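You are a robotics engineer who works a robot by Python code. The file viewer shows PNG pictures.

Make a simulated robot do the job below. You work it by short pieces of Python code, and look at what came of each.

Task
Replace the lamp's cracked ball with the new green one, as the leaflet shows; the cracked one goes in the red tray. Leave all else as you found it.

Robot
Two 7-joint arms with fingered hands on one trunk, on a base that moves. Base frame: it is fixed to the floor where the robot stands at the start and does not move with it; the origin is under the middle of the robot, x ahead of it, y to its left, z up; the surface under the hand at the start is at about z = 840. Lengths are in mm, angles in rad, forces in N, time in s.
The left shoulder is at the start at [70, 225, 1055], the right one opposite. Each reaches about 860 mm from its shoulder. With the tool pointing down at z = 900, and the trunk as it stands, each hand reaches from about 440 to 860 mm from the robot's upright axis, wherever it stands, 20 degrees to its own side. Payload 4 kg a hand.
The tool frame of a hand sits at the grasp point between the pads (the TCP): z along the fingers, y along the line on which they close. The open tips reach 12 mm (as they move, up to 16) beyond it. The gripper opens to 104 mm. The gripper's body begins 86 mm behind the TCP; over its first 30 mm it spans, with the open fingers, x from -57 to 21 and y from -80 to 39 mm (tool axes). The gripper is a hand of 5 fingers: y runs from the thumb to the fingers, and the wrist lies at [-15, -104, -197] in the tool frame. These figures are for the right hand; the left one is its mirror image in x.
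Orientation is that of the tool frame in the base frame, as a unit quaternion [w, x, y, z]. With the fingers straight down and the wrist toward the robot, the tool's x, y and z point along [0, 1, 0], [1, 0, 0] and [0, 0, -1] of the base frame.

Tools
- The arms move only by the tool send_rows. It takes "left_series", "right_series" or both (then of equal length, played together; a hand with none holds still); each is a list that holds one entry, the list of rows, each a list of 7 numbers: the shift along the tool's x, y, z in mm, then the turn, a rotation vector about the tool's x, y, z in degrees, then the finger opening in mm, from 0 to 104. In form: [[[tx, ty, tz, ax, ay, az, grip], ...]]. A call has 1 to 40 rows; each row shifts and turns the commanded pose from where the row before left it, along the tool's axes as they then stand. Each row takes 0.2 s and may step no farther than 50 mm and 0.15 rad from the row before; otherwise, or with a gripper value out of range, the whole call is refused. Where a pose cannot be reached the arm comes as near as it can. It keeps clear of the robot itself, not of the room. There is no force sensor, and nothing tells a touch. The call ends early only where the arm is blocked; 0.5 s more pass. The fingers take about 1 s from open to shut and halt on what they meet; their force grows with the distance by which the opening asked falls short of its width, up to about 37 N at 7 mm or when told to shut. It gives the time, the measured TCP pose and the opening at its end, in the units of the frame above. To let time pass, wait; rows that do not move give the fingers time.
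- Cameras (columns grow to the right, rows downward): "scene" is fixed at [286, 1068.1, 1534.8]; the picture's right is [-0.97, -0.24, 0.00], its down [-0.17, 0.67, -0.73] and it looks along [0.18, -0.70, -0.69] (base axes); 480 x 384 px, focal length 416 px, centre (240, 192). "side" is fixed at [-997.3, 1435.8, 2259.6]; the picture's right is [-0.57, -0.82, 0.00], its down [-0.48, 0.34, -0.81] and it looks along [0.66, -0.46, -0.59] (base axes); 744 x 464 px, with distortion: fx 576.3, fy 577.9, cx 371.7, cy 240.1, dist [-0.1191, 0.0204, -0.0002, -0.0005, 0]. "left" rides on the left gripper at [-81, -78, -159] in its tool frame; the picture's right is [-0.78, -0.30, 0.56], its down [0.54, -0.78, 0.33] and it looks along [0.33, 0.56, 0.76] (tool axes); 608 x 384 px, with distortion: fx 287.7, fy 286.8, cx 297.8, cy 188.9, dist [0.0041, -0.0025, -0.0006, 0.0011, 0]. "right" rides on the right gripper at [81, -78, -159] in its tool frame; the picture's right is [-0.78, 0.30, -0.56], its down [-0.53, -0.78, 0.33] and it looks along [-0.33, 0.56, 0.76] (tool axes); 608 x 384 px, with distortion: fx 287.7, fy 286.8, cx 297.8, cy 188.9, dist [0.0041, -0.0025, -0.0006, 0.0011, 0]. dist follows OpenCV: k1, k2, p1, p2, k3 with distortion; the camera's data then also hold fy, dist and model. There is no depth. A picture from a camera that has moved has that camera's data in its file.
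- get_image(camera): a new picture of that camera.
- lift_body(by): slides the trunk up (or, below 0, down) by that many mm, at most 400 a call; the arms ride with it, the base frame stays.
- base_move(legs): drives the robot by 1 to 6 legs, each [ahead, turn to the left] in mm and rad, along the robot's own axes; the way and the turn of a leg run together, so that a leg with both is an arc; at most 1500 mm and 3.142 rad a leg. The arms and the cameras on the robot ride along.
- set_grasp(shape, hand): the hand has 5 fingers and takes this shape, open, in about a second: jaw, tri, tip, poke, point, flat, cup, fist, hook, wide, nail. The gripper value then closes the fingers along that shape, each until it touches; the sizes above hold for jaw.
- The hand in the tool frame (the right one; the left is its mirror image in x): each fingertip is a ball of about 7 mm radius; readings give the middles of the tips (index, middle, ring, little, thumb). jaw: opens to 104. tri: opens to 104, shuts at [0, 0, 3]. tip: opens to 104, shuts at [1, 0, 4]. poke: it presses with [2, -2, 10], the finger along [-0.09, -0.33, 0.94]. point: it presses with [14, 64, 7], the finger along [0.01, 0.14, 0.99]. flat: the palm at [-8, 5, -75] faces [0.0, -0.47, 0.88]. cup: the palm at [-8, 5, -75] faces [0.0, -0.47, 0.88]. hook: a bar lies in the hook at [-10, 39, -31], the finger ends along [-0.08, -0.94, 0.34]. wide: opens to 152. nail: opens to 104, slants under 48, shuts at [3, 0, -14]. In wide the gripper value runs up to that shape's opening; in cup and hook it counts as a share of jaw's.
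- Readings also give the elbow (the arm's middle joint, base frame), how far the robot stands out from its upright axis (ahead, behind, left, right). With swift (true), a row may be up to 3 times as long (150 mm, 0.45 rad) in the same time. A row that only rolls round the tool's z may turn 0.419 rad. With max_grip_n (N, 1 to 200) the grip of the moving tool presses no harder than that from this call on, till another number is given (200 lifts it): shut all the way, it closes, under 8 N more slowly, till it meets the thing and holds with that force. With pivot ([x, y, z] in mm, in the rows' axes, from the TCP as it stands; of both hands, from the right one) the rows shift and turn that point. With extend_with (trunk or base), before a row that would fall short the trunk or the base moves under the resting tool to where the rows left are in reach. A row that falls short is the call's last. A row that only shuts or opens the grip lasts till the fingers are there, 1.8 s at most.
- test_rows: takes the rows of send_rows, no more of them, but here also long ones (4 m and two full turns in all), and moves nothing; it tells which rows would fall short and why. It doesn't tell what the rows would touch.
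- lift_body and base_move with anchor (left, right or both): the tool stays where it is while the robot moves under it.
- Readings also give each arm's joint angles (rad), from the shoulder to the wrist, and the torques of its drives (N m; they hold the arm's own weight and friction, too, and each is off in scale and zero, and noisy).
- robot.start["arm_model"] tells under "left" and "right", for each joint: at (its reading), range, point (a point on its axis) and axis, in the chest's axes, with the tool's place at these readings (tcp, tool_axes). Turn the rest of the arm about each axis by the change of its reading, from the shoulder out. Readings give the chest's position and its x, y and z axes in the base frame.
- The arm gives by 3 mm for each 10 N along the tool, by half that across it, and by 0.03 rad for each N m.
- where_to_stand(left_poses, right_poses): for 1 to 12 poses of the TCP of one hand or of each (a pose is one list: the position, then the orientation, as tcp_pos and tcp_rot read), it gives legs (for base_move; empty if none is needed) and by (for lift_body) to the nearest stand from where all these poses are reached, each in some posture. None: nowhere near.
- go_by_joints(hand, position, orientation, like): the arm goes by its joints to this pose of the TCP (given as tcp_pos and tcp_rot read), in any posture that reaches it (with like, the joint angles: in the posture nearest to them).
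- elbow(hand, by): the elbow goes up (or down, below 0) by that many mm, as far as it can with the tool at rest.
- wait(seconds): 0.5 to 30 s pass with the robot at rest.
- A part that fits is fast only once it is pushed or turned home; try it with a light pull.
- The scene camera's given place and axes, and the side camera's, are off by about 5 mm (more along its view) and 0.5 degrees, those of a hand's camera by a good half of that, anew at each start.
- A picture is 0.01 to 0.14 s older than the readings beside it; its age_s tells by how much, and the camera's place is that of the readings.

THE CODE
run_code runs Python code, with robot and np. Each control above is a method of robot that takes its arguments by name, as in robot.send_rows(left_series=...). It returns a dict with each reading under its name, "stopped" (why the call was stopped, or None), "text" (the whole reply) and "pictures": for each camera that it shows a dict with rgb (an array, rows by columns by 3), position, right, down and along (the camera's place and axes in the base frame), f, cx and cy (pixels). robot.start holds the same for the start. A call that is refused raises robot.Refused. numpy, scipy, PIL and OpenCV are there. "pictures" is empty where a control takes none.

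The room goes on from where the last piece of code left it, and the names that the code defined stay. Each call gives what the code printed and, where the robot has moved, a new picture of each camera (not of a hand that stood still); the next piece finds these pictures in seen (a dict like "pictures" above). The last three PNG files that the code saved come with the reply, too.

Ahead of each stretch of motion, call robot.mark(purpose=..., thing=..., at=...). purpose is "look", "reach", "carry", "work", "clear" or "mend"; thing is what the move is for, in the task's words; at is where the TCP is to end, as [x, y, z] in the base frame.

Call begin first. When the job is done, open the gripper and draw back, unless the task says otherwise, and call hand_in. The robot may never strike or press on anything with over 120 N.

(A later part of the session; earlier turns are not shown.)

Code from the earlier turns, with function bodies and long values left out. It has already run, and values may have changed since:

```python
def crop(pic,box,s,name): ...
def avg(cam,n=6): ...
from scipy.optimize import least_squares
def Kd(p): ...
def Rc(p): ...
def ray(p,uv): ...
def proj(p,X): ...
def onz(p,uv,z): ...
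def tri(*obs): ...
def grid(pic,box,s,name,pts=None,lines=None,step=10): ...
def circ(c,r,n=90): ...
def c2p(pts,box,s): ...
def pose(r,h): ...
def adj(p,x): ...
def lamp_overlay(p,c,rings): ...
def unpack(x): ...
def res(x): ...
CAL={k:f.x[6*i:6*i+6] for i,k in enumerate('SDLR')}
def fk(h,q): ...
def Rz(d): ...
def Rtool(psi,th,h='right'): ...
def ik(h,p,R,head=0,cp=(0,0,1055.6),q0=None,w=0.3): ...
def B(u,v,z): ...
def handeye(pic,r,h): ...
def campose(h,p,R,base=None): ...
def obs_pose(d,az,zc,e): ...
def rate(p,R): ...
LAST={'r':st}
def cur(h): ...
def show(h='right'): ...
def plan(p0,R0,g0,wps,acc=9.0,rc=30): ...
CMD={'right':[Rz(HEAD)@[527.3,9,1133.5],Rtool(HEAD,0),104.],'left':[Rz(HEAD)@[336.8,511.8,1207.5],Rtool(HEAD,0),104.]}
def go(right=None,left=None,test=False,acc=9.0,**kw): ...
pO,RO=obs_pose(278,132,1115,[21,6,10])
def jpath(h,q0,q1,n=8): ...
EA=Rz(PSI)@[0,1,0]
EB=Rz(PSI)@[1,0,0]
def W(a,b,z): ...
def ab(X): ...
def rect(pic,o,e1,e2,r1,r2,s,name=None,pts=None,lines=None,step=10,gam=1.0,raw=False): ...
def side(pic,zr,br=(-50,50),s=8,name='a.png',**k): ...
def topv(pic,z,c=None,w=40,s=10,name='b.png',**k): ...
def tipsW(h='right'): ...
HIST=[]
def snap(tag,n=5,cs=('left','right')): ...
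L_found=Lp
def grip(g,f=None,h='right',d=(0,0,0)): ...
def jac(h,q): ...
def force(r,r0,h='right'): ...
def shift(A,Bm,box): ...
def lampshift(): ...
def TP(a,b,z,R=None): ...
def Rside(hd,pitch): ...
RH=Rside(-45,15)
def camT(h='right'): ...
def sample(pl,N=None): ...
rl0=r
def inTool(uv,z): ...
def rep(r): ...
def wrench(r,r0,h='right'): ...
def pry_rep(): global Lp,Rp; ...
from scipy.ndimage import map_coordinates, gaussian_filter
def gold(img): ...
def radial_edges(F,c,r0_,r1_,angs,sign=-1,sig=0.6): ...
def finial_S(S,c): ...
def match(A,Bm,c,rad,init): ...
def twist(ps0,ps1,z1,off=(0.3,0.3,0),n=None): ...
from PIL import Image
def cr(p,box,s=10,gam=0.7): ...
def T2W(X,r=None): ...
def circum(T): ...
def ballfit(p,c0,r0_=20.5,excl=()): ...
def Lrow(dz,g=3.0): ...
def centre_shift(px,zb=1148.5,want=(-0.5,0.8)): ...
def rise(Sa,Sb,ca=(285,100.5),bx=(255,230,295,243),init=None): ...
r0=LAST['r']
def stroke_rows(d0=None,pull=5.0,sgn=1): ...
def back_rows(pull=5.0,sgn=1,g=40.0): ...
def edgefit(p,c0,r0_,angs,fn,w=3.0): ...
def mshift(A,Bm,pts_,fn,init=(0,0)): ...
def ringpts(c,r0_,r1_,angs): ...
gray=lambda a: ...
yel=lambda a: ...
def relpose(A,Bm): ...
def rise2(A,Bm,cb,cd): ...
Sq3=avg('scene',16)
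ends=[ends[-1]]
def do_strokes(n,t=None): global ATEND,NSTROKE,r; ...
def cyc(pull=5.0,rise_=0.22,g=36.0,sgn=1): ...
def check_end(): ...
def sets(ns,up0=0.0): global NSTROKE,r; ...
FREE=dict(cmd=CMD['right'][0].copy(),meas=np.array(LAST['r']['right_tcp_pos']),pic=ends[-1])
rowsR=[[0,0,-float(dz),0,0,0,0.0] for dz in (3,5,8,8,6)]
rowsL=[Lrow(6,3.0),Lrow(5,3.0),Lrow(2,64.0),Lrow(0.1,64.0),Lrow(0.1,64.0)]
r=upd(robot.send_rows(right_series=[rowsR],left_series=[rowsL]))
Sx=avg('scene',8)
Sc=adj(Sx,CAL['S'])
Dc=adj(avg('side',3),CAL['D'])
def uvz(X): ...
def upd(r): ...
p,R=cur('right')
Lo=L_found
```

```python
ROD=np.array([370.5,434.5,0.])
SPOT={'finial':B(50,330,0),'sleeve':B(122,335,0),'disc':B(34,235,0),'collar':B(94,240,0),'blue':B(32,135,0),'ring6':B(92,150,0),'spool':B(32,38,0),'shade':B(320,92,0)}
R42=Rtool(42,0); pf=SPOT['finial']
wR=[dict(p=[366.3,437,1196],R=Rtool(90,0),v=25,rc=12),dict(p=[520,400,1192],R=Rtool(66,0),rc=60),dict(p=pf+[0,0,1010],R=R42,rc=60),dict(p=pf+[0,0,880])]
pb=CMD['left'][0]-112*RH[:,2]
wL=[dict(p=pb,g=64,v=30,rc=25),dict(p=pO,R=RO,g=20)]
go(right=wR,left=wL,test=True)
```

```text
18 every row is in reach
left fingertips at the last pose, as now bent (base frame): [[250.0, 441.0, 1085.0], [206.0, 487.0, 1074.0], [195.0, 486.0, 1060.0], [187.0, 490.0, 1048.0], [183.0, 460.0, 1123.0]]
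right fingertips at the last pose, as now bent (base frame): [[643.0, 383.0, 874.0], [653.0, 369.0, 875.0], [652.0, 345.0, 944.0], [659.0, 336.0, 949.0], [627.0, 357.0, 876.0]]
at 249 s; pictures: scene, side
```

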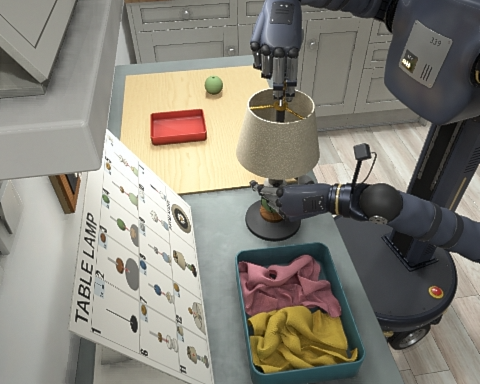

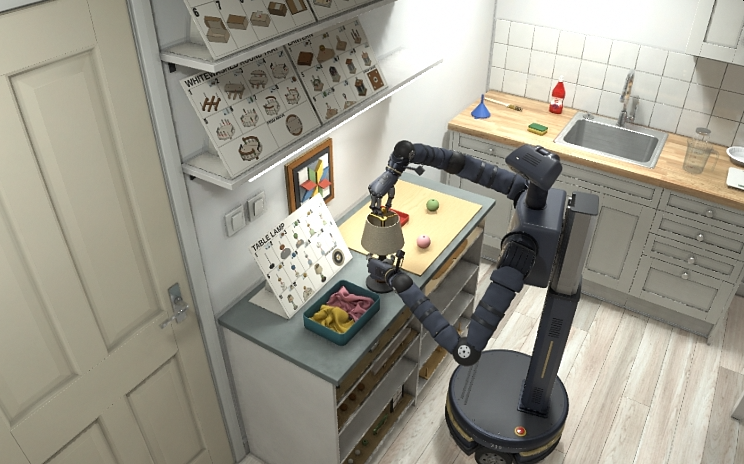

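```python
robot.mark(purpose="carry",thing="finial",at=(pf+[0,0,861]).tolist())
r=go(right=wR,left=wL)
Lp,Rp=snap('finial above board',n=6); Sx=avg('scene',8); Sc=adj(Sx,CAL['S'])
Image.fromarray(Rp['rgb']).resize((1216,768),Image.LANCZOS).save('a.png')
Image.fromarray(Lp['rgb']).resize((1216,768),Image.LANCZOS).save('b.png')
Image.fromarray(cr(Sx,(130,120,220,200),10,1.0)).save('c.png')
print(r['right_joint angles'],r['right_fingertips'])
```

```text
right N 18 t 254.2 cmd [639.13 370.78 880.  ] meas-cmd [-0.43 -4.58 -0.5 ] rot mrad [  3.45   2.84 -13.51] open 15.1
left N 18 t 254.2 cmd [ 217.69  452.31 1102.4 ] meas-cmd [ 0.61  0.49 -1.  ] rot mrad [-1.61 -3.3  -3.69] open 18.1
[1.475, 0.265, -1.585, 1.018, -2.073, 0.993, -2.342] [[10.4, 14.0, 4.2], [-9.5, 12.2, 2.9], [-24.5, -3.8, -64.3], [-37.1, -4.9, -71.2], [0.1, -13.5, 2.4]]
at 254 s; pictures: scene, right, left, side, a.png, b.png, c.png
```

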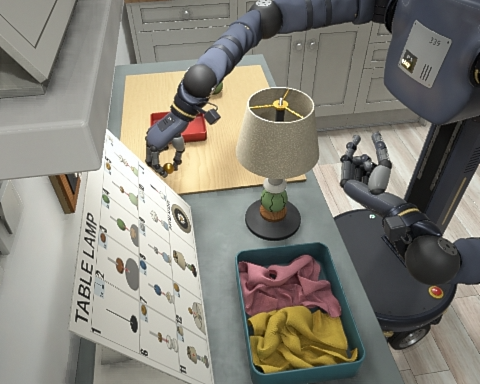

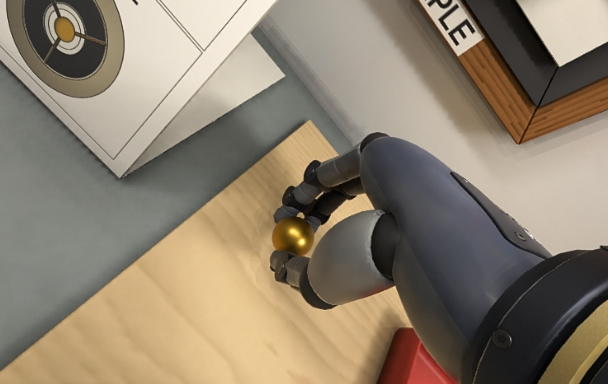

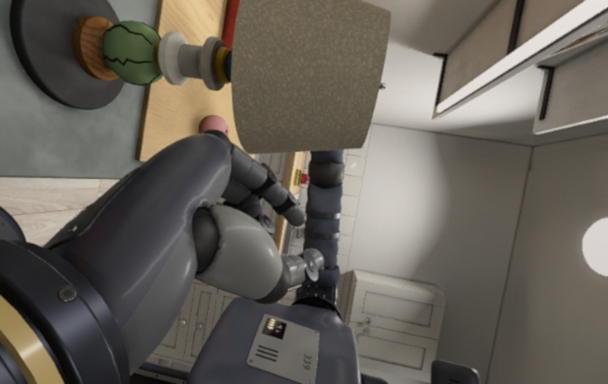

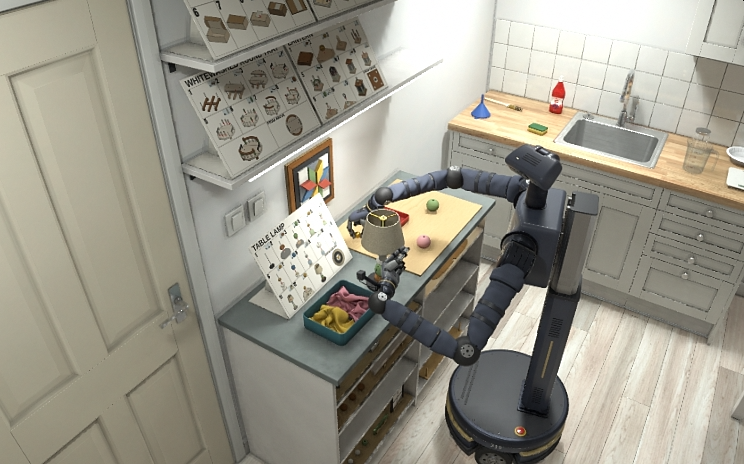

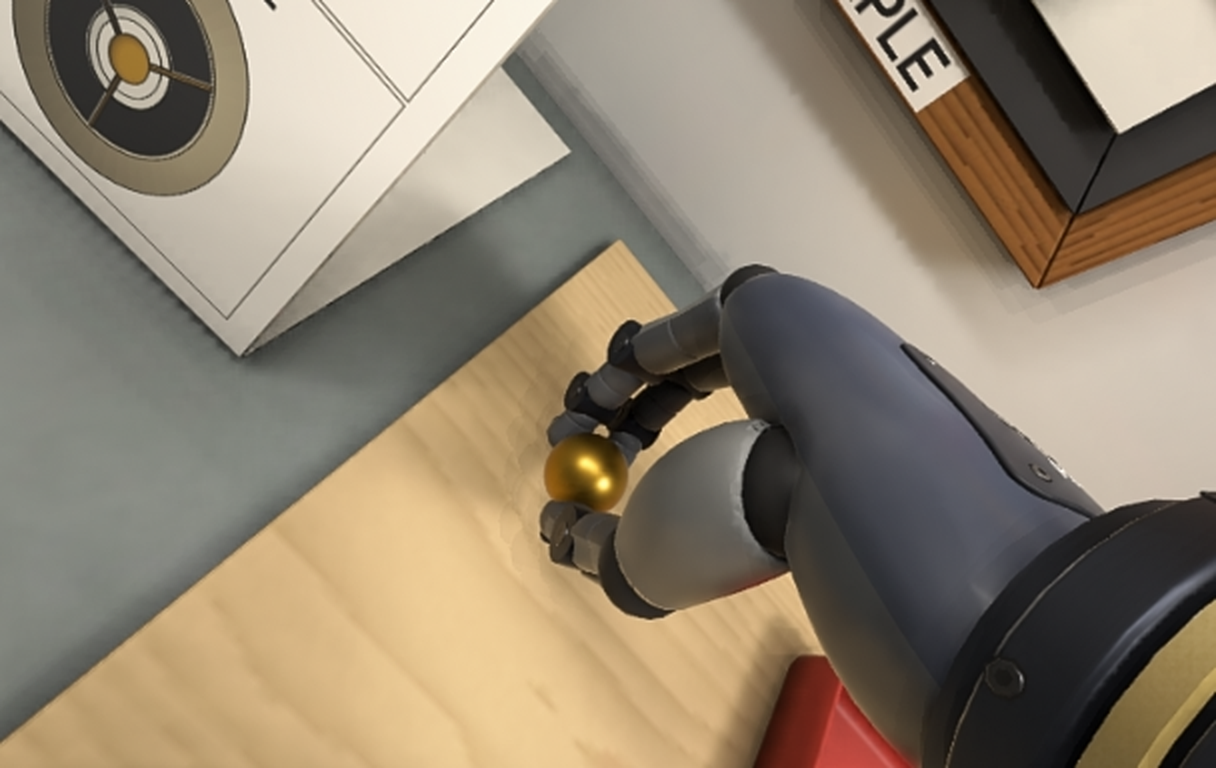

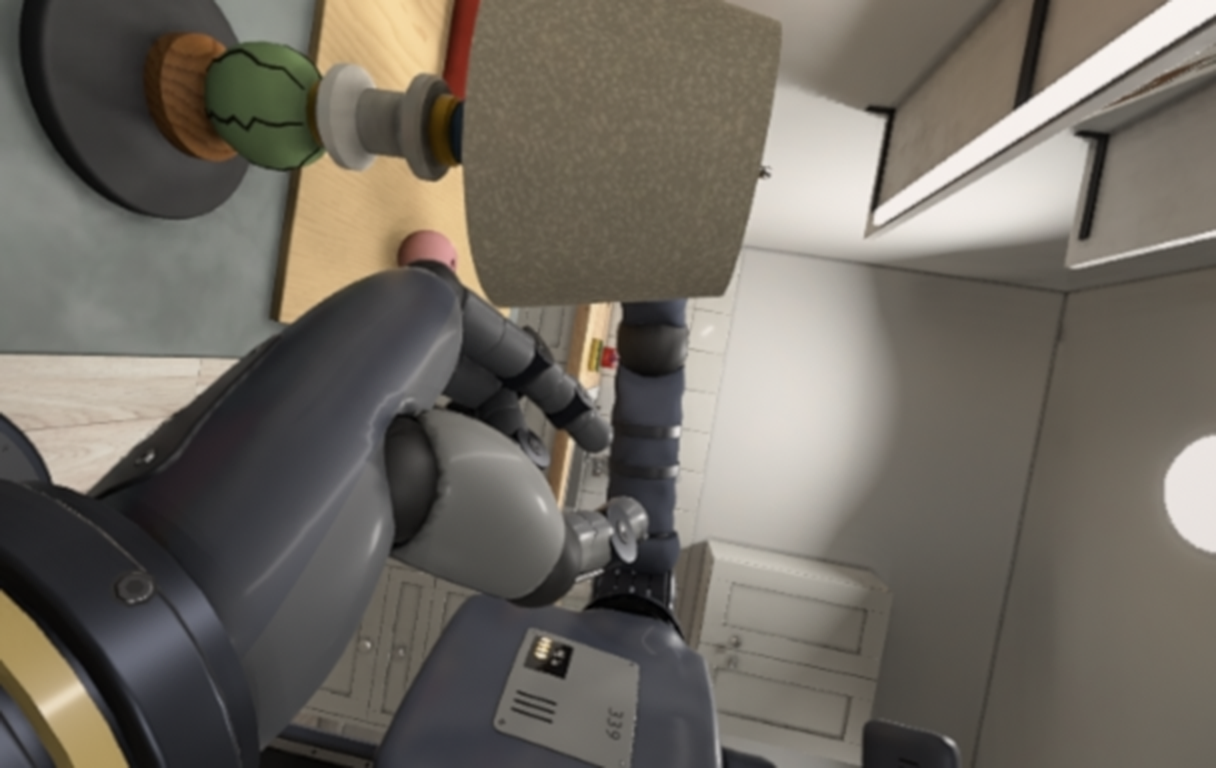

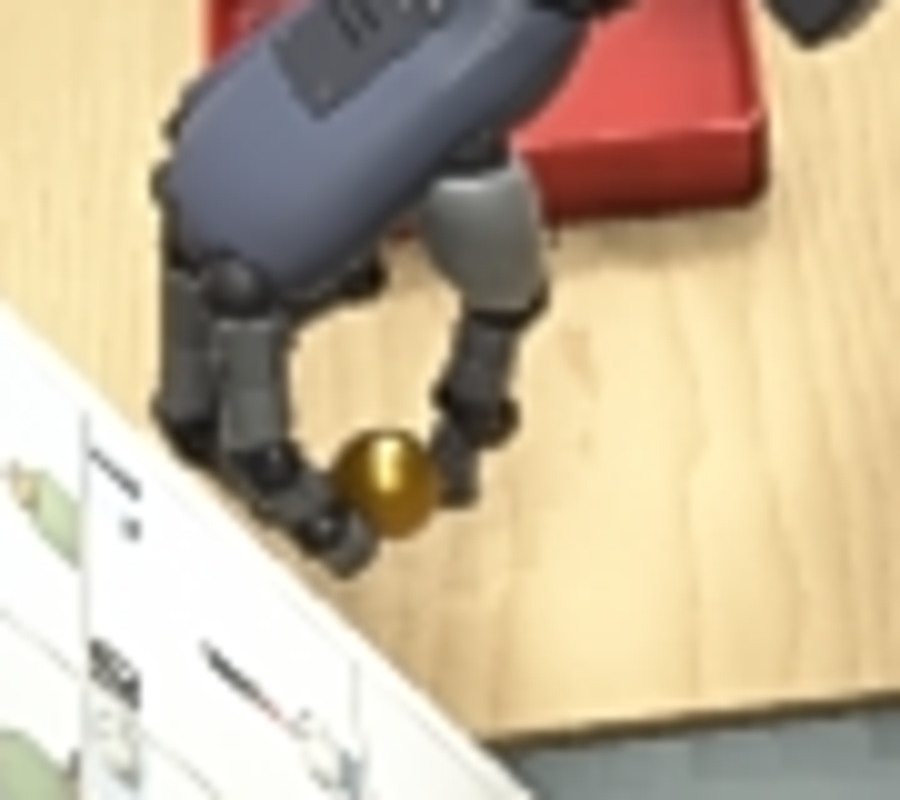

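```python
p,R=cur('right')
e=edgefit(Rp,(293,235.5),20.8,np.r_[-60:40:6,150:220:6],yel)
def fitc(e):
    f=least_squares(lambda x:np.hypot(*(e-x[:2]).T)-x[2],[*e.mean(0),20],loss='soft_l1',f_scale=0.3); return f.x
cb=fitc(e); print('ball px',cb)
Xb,er=tri((Rp,cb[:2]),(Sc,(130+38.7-0.5,120+48.2-0.5))); print(Xb,er,'tool',R.T@(Xb-p))
print([inTool(cb[:2],z) for z in (-4,-2,0,2)])
# board edge in both pictures
def edge_line(pic,p0,p1,w=4,n=25):
    a=gaussian_filter(yel(pic['rgb'].astype(float)),0.6); p0=np.array(p0,float);p1=np.array(p1,float); d=(p1-p0)/np.linalg.norm(p1-p0); nn=np.array([-d[1],d[0]]); out=[]
    for t in np.linspace(0,1,n):
        s=np.arange(-w,w,0.1); q=p0+(p1-p0)*t+s[:,None]*nn; g=np.abs(np.gradient(map_coordinates(a,[q[:,1],q[:,0]],order=3))); g=np.maximum(g-0.6*g.max(),0); out.append((g[:,None]*q).sum(0)/g.sum())
    return np.array(out)
eR=edge_line(Rp,(20,355),(290,136))
eS=np.array([(178.0,193.6),(200,191.7),(219.5,189.6)])-0.0
for z in (840,843,846,849,852):
    XR=np.array([np.ravel(onz(Rp,u_,z)) for u_ in eR]); XS=np.array([np.ravel(onz(Sc,u_,z)) for u_ in eS])
    print(z,'u right',np.round([uvz(x)[0] for x in XR[[0,6,12,18,24]]],1),'v',np.round([uvz(x)[1] for x in XR[[0,12,24]]]),'u scene',np.round([uvz(x)[0] for x in XS],1))
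print(tri((Rp,(121,177.5)),(Sc,(191.5,207))))
a1,_,_=rect(Rp,B(0,0,846),B(1,0,0)-B(0,0,0),B(0,1,0)-B(0,0,0),(-60,200),(160,420),3,raw=True); a2,_,_=rect(Sc,B(0,0,846),B(1,0,0)-B(0,0,0),B(0,1,0)-B(0,0,0),(-60,200),(160,420),3,raw=True)
Image.fromarray(np.hstack([a1,a2])).save('a.png')
side(Lp,(1100,1170),(-30,30),12,'b.png',gam=0.7)
```

```text
ball px [292.85 236.79  20.51]
[637.71 366.96 883.76] [array([-0.01,  0.02]), array([-0.01,  0.  ])] tool [ 1.24 -0.24 -4.26]
[array([ 0.91,  0.68, -4.  ]), array([-0.09,  1.68, -2.  ]), array([-1.09,  2.69,  0.  ]), array([-2.08,  3.7 ,  2.  ])]
840 u right [-1.1 -1.  -0.9 -0.7 -0.5] v [200. 274. 428.] u scene [6.2 4.5 4.4]
843 u right [-1.  -0.9 -0.8 -0.6 -0.5] v [201. 274. 425.] u scene [3.  1.3 1.3]
846 u right [-0.9 -0.8 -0.7 -0.5 -0.4] v [201. 273. 422.] u scene [-0.2 -1.8 -1.9]
849 u right [-0.8 -0.7 -0.6 -0.4 -0.3] v [201. 272. 419.] u scene [-3.3 -5.  -5.1]
852 u right [-0.7 -0.6 -0.5 -0.3 -0.2] v [202. 272. 416.] u scene [-6.5 -8.1 -8.2]
(array([560.01, 441.84, 844.01]), [array([-4.39,  1.85]), array([-1.12, -0.22])])
at 254 s; pictures: a.png, b.png
```

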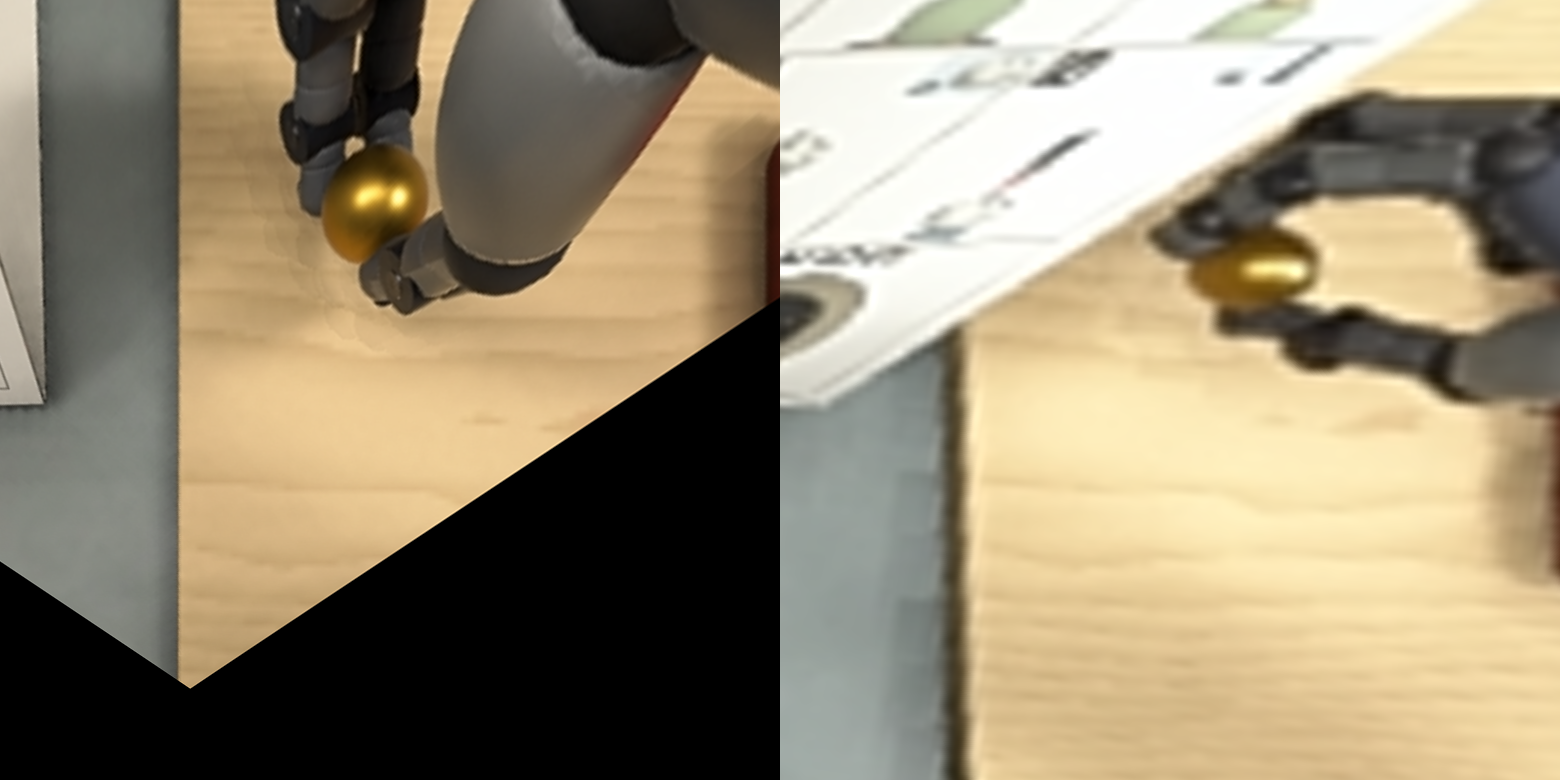

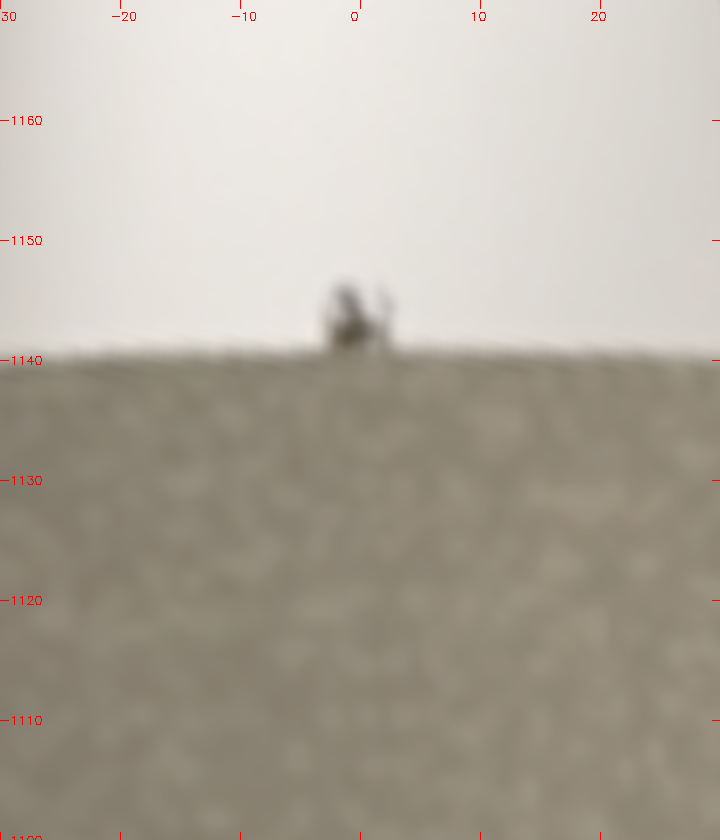

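```python
r0=LAST['r']
r=go(right=[dict(p=pf+[0,0,859.5],v=9)],acc=4)
print(force(r,r0),r['right_fingertips'],r['right_tcp_pos'])
Rp2=adj(avg('right',6),CAL['R'])
Image.fromarray(cr(Rp2,(235,185,355,295),10,0.9)).save('a.png')
for z in (844,847,850,853):
    a1,_,_=rect(Rp,B(0,0,z),B(1,0,0)-B(0,0,0),B(0,1,0)-B(0,0,0),(10,130),(215,285),2,raw=True); a2,_,_=rect(Rp2,B(0,0,z),B(1,0,0)-B(0,0,0),B(0,1,0)-B(0,0,0),(10,130),(215,285),2,raw=True)
    print(z,shift({'rgb':a1},{'rgb':a2},(20,20,220,120)))
```

```text
right N 5 t 255.5 cmd [639.13 370.78 859.5 ] meas-cmd [-1.23 -4.18  1.6 ] rot mrad [  5.28   2.03 -11.69] open 14.9
[ 0.47  1.83 -5.2 ] [[10.4, 14.0, 4.2], [-9.5, 12.2, 2.9], [-24.5, -3.8, -64.3], [-37.1, -4.9, -71.2], [0.1, -13.5, 2.4]] [637.9, 366.6, 861.1]
844 [ 18.63 -22.87   1.  ]
847 [ 18.84 -22.96   1.  ]
850 [ 18.74 -22.85   1.  ]
853 [ 18.72 -22.82   1.  ]
at 256 s; pictures: scene, right, side, a.png
```

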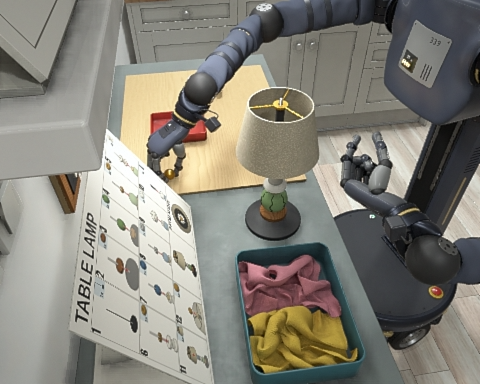

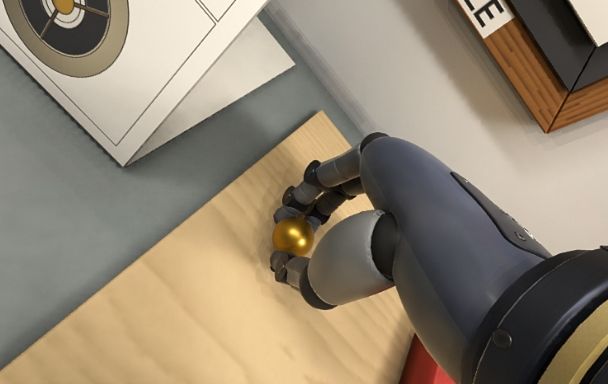

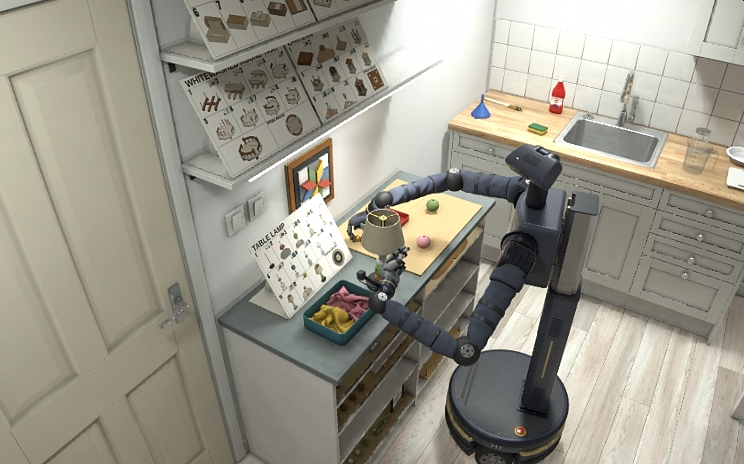

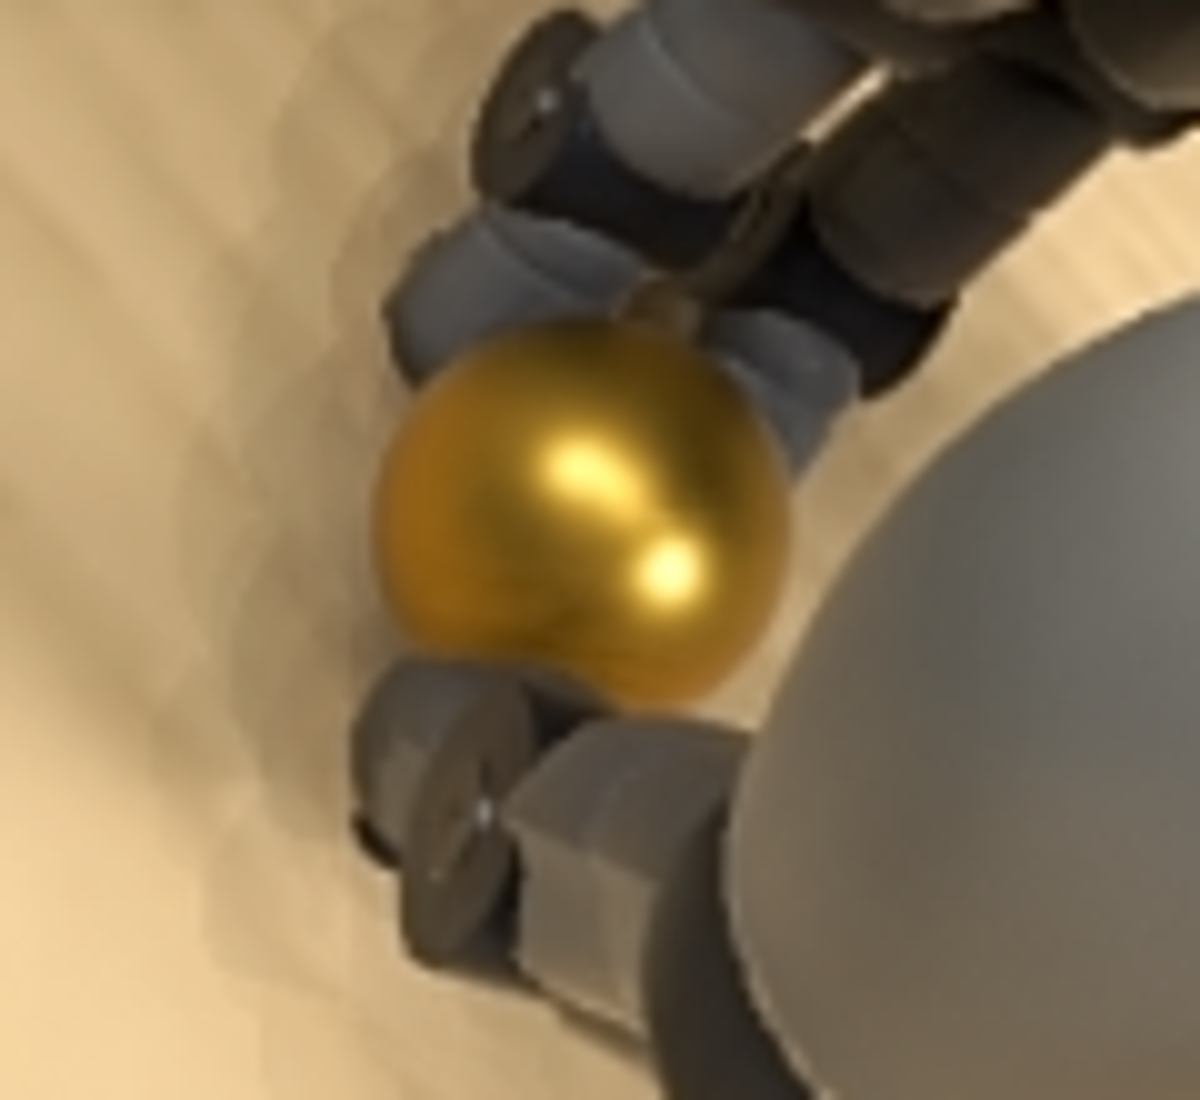

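```python
robot.mark(purpose="clear",thing="finial",at=(pf+[0,0,861]).tolist())
r=upd(robot.send_rows(right_series=[[[0,0,-0.6,0,0,0,20.0],[0,0,-0.4,0,0,0,23.5],[0,0,-0.2,0,0,0,27.0],[0,0,-0.2,0,0,0,31.0],[0,0,-0.1,0,0,0,36.0]]]))
CMD['right'][0][2]+=1.5; CMD['right'][2]=36.0
print(r['right_tcp_pos'],r['right_fingertips'],r['right_opening'])
Rp2=adj(avg('right',6),CAL['R']); Sx=avg('scene',8); Sc=adj(Sx,CAL['S'])
Image.fromarray(cr(Rp2,(235,185,355,295),10,0.8)).save('a.png')
Image.fromarray(cr(Sx,(140,145,200,195),16,1.0)).save('c.png')
```

```text
[637.5, 366.9, 861.2] [[7.8, 28.5, 3.7], [-8.9, 26.3, 3.9], [-25.1, -7.7, -55.5], [-35.6, -7.8, -61.9], [0.5, -28.7, 2.1]] 42.7
at 258 s; pictures: scene, right, side, a.png, c.png
```

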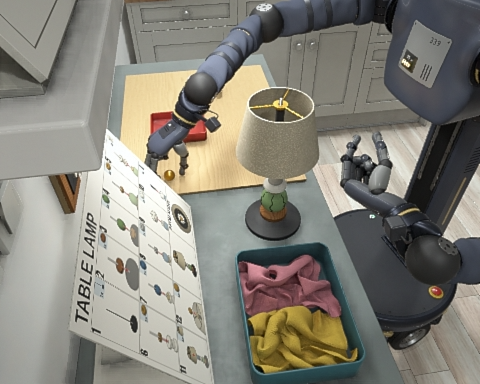

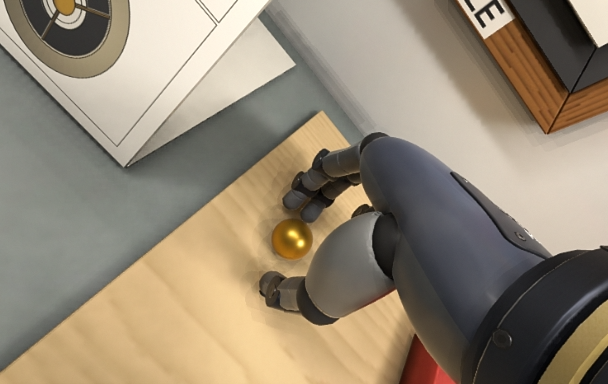

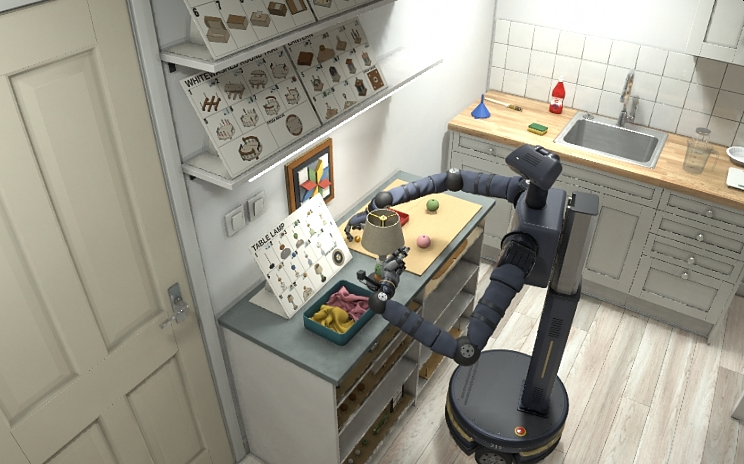

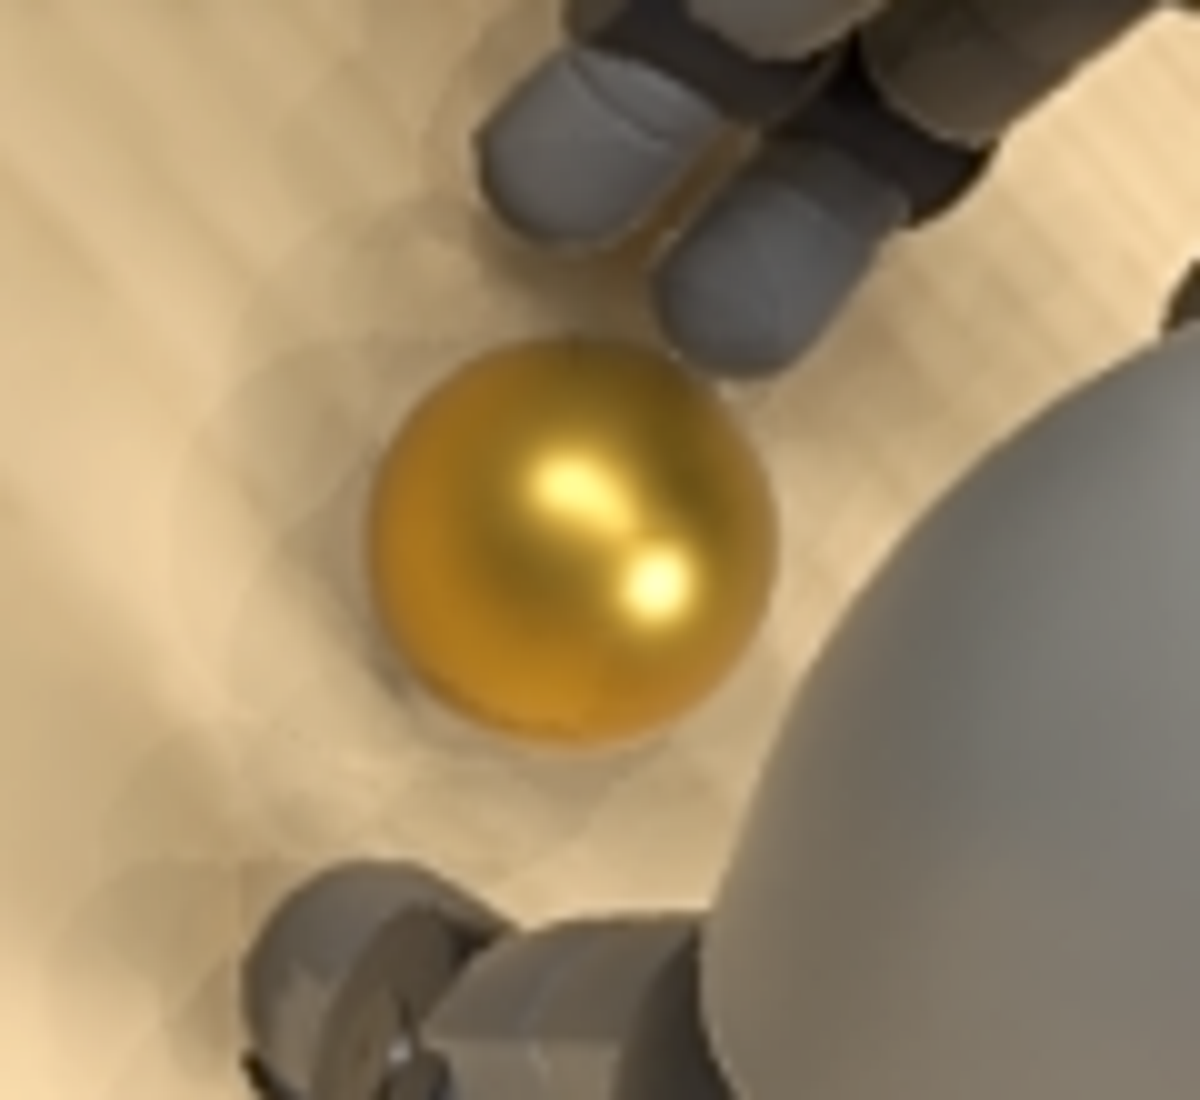

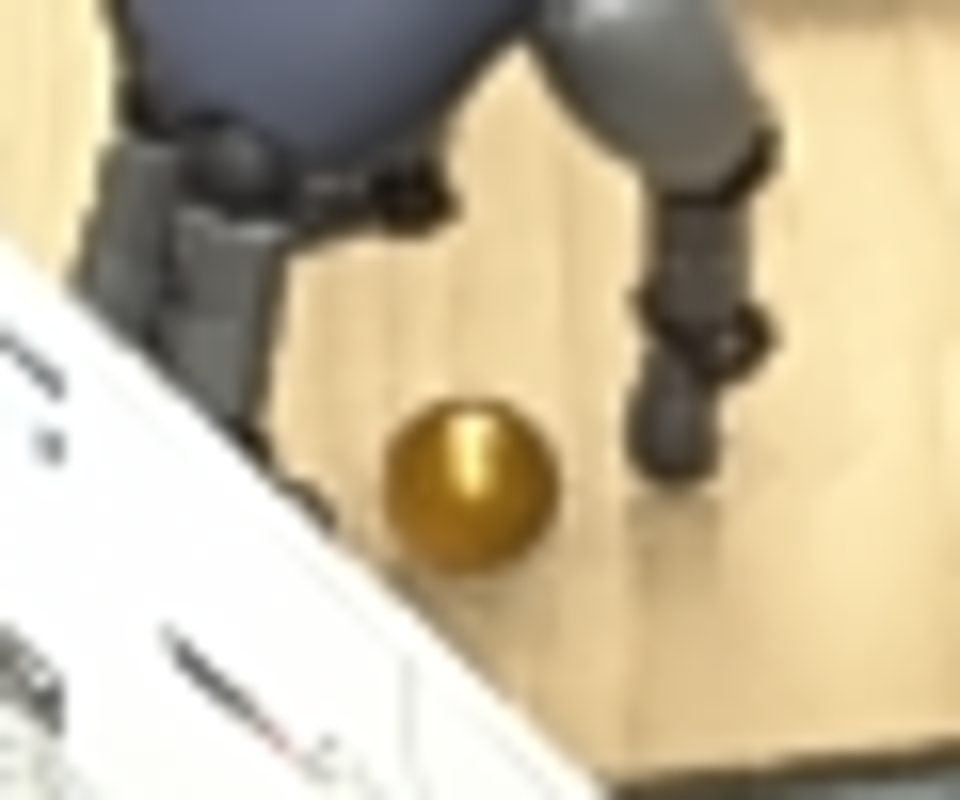

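```python
CMD['right'][0]+=[-0.5,-3.3,0]; CMD['right'][1]=Rz(-0.6)@CMD['right'][1]
PUT={'finial':dict(cmd=CMD['right'][0].copy(),R=CMD['right'][1].copy(),meas=cur('right'),pic=Rp2)}
p0=CMD['right'][0]; R21=Rtool(21.5,0)
robot.mark(purpose="reach",thing="shade",at=[371,435,1137])
w=[dict(p=p0+[0,0,130],g=42,rc=60),dict(p=[520,395,1190],rc=60),dict(p=[371.0,435.0,1195],R=R21,rc=25),dict(p=[371.0,435.0,1158],v=20)]
r=go(right=w)
Lp,Rp=snap('above hub',n=5)
Image.fromarray(cr(HIST[-1]['right'],(185,160,365,340),7)).save('a.png')
```

```text
right N 19 t 261.9 cmd [ 371.  435. 1158.] meas-cmd [ 1.9  0.  -0.1] rot mrad [-1.65  1.13 -5.42] open 42.2
at 262 s; pictures: scene, right, side, a.png
```

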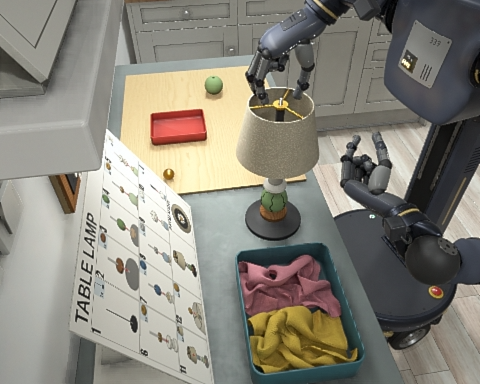

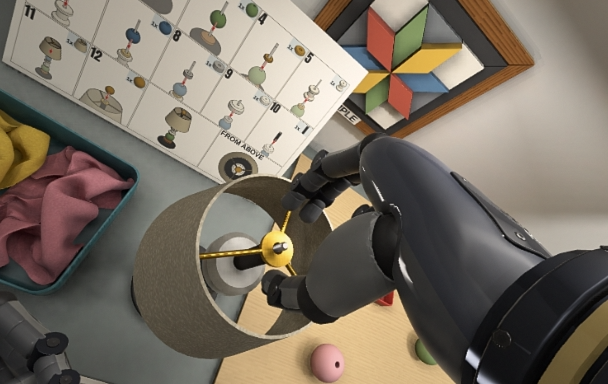

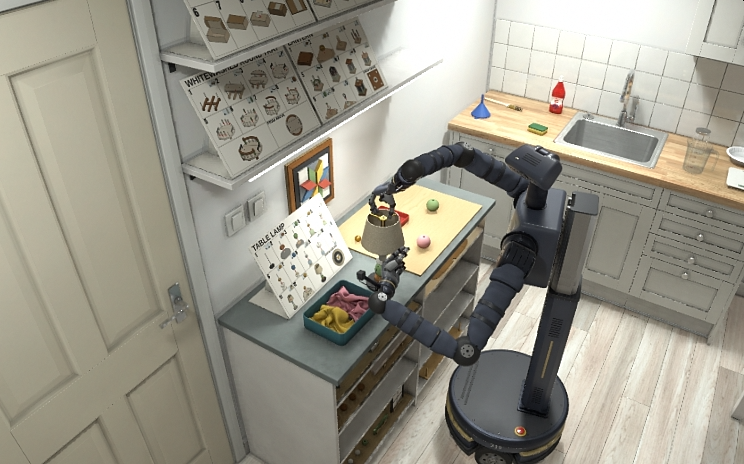

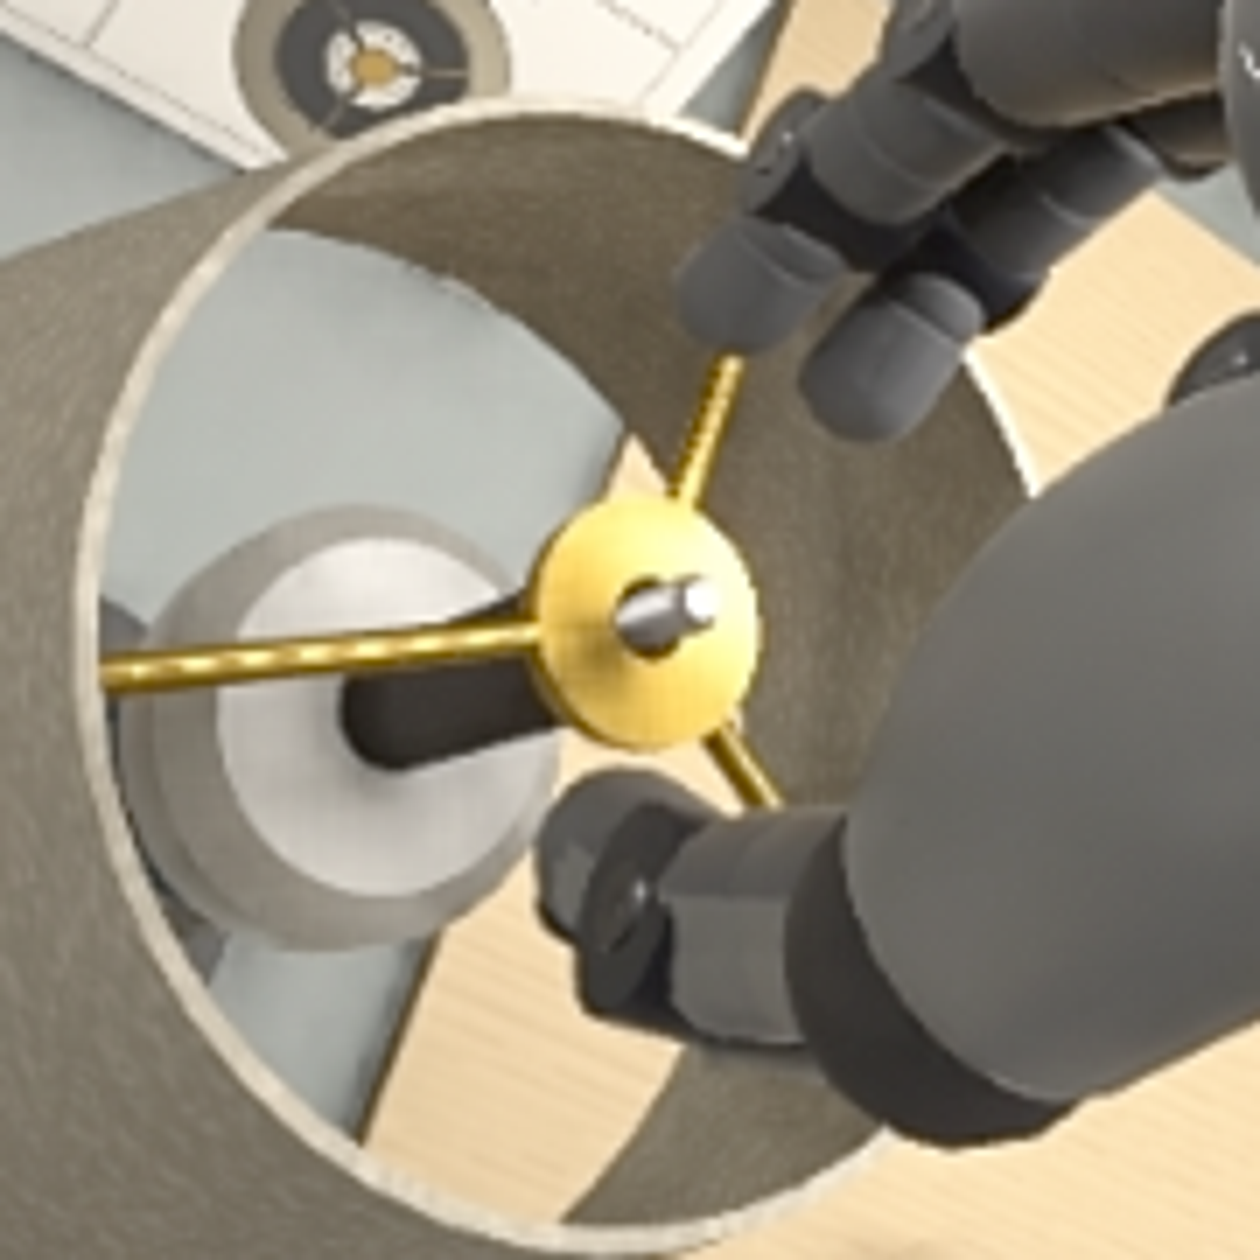

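```python
p,R=cur('right'); Sx=avg('scene',8); Sc=adj(Sx,CAL['S'])
tipR=(185+700/7-0.5,160+602/7-0.5); tipL=np.ravel(proj(Lp,W(0,0,1146.5)))
print('rod tip R+L',tri((Rp,tipR),(Lp,tipL)))
hubR=(185+648/7-0.5,160+619/7-0.5)
for z in (1133,1134.5,1136,1137.5):
    X=np.ravel(onz(Rp,np.array(hubR),z)); print(z,X,ab(X),'tool',R.T@(X-p),'CT',inTool(hubR,p[2]-z))
Xh=np.ravel(onz(Rp,np.array(hubR),1135.3))
for uv in [(733,362),(683,500),(110,678),(530,634),(768,803)]:
    X=np.ravel(onz(Rp,np.array([185+uv[0]/7-0.5,160+uv[1]/7-0.5]),1133.5)); print(uv,np.hypot(*(X-Xh)[:2]),np.degrees(np.arctan2(*(X-Xh)[1::-1])),'tool',R.T@(X-p))
a1=rect(Rp,W(0,0,1135.3),EA,EB,(-25,25),(-25,25),14); Image.fromarray(a1).save('a.png')
side(Lp,(1110,1180),(-45,45),10,'b.png',gam=0.7,pts=[p+R@np.array(t_) for t_ in np.array(LAST['r']['right_fingertips'])[[0,1,4]]])
print(LAST['r']['right_fingertips'])
```

```text
rod tip R+L (array([ 371.57,  432.94, 1146.67]), [array([ 0.05, -0.37]), array([-0.14,  0.29])])
1133 [ 373.34  431.93 1133.  ] [  -3.81    0.39 1133.  ] tool [-2.99 -0.66 24.9 ] CT [-4.27  0.74 24.9 ]
1134.5 [ 372.5   432.32 1134.5 ] [  -2.95    0.03 1134.5 ] tool [-2.32 -1.3  23.4 ] CT [-3.6  0.1 23.4]
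1136 [ 371.66  432.72 1136.  ] [  -2.1    -0.33 1136.  ] tool [-1.65 -1.94 21.91] CT [-2.92 -0.54 21.9 ]
1137.5 [ 370.82  433.12 1137.5 ] [  -1.24   -0.69 1137.5 ] tool [-0.98 -2.59 20.41] CT [-2.25 -1.18 20.4 ]
(733, 362) 32.64371384317468 22.183001568940675 tool [-1.4  31.   24.35]
(683, 500) 14.637333707595674 22.295986698646473 tool [-1.68 12.99 24.38]
(110, 678) 54.47419100464004 143.83351875521612 tool [ 43.91 -31.03  24.4 ]
(530, 634) 12.788589808403806 144.03429071165309 tool [ 8.78 -8.58 24.4 ]
(768, 803) 23.49242346310585 -94.79198288321764 tool [-23.08 -11.93  24.45]
[[8.1, 28.3, 3.4], [-8.3, 27.8, 3.8], [-25.1, -7.7, -55.5], [-35.6, -7.8, -61.9], [0.5, -28.7, 2.1]]
at 262 s; pictures: a.png, b.png
```

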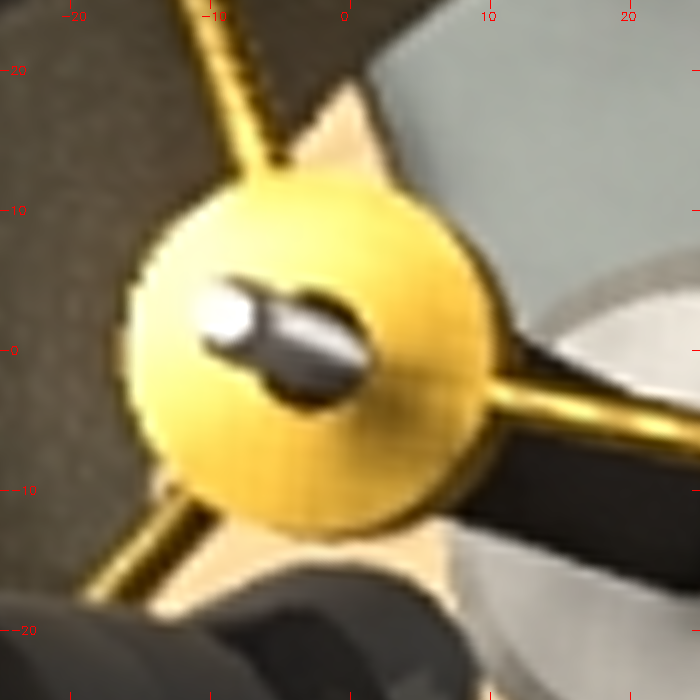

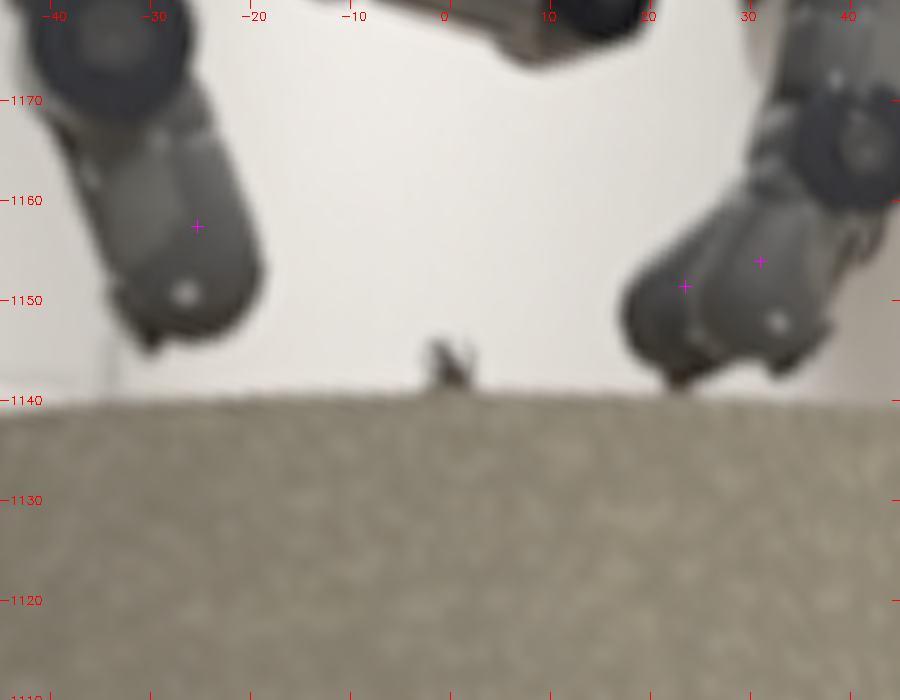

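```python
ROD=np.array([371.6,433.2,0.]); print(SPOT['shade'])
pS=CMD['right'][0]-1.9*EA-2.4*EB
robot.mark(purpose="reach",thing="shade",at=[pS[0],pS[1],1130.5])
r=go(right=[dict(p=[pS[0],pS[1],1148],v=12,rc=5),dict(p=[pS[0],pS[1],1130.5],g=38,v=12)],acc=6)
r=grip(17.5,6)
r0=LAST['r']; print(r['right_fingertips'],circum(np.array(r['right_fingertips'])[[0,1,4]]))
robot.mark(purpose="carry",thing="shade",at=[pS[0],pS[1],1156])
Lp0=adj(avg('left',2),CAL['L'])
r=go(right=[dict(p=[pS[0],pS[1],1156],v=8)],acc=4)
print(r['right_fingertips'],force(r,r0))
Lp,Rp=snap('shade lifted',n=4)
Image.fromarray(cr(HIST[-1]['right'],(185,150,375,340),6)).save('a.png')
Image.fromarray(np.hstack([side(Lp0,(960,1200),(-110,110),3.5,None,gam=0.8,step=20),side(Lp,(960,1200),(-110,110),3.5,None,gam=0.8,step=20)])).save('b.png')
```

```text
[523.91  29.97   0.  ]
right N 5 t 263.4 cmd [ 370.49  431.98 1130.5 ] meas-cmd [ 0.01  0.52 -0.2 ] rot mrad [-1.65  1.13 -5.42] open 35.7
grip t 264.8 open 17.9 tips [[9.1, 14.6, 3.8], [0.0, -14.8, 1.2]] meas-cmd [ 0.01  0.42 -0.1 ]
[[9.1, 14.6, 3.8], [-8.2, 15.0, 4.0], [-25.0, -7.0, -56.8], [-37.4, -7.8, -62.4], [0.0, -14.8, 1.2]] (array([0.14, 1.27]), np.float64(16.066490722181452))
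right N 5 t 266.4 cmd [ 370.49  431.98 1156.  ] meas-cmd [-1.29  0.52 -1.5 ] rot mrad [-0.53  2.78 -5.42] open 18.5
[[9.5, 16.1, 3.8], [-8.7, 16.0, 3.9], [-25.0, -7.1, -54.7], [-35.5, -8.4, -62.0], [0.6, -17.0, 3.3]] [ 0.24 -0.66  1.46]
at 267 s; pictures: scene, right, side, a.png, b.png
```

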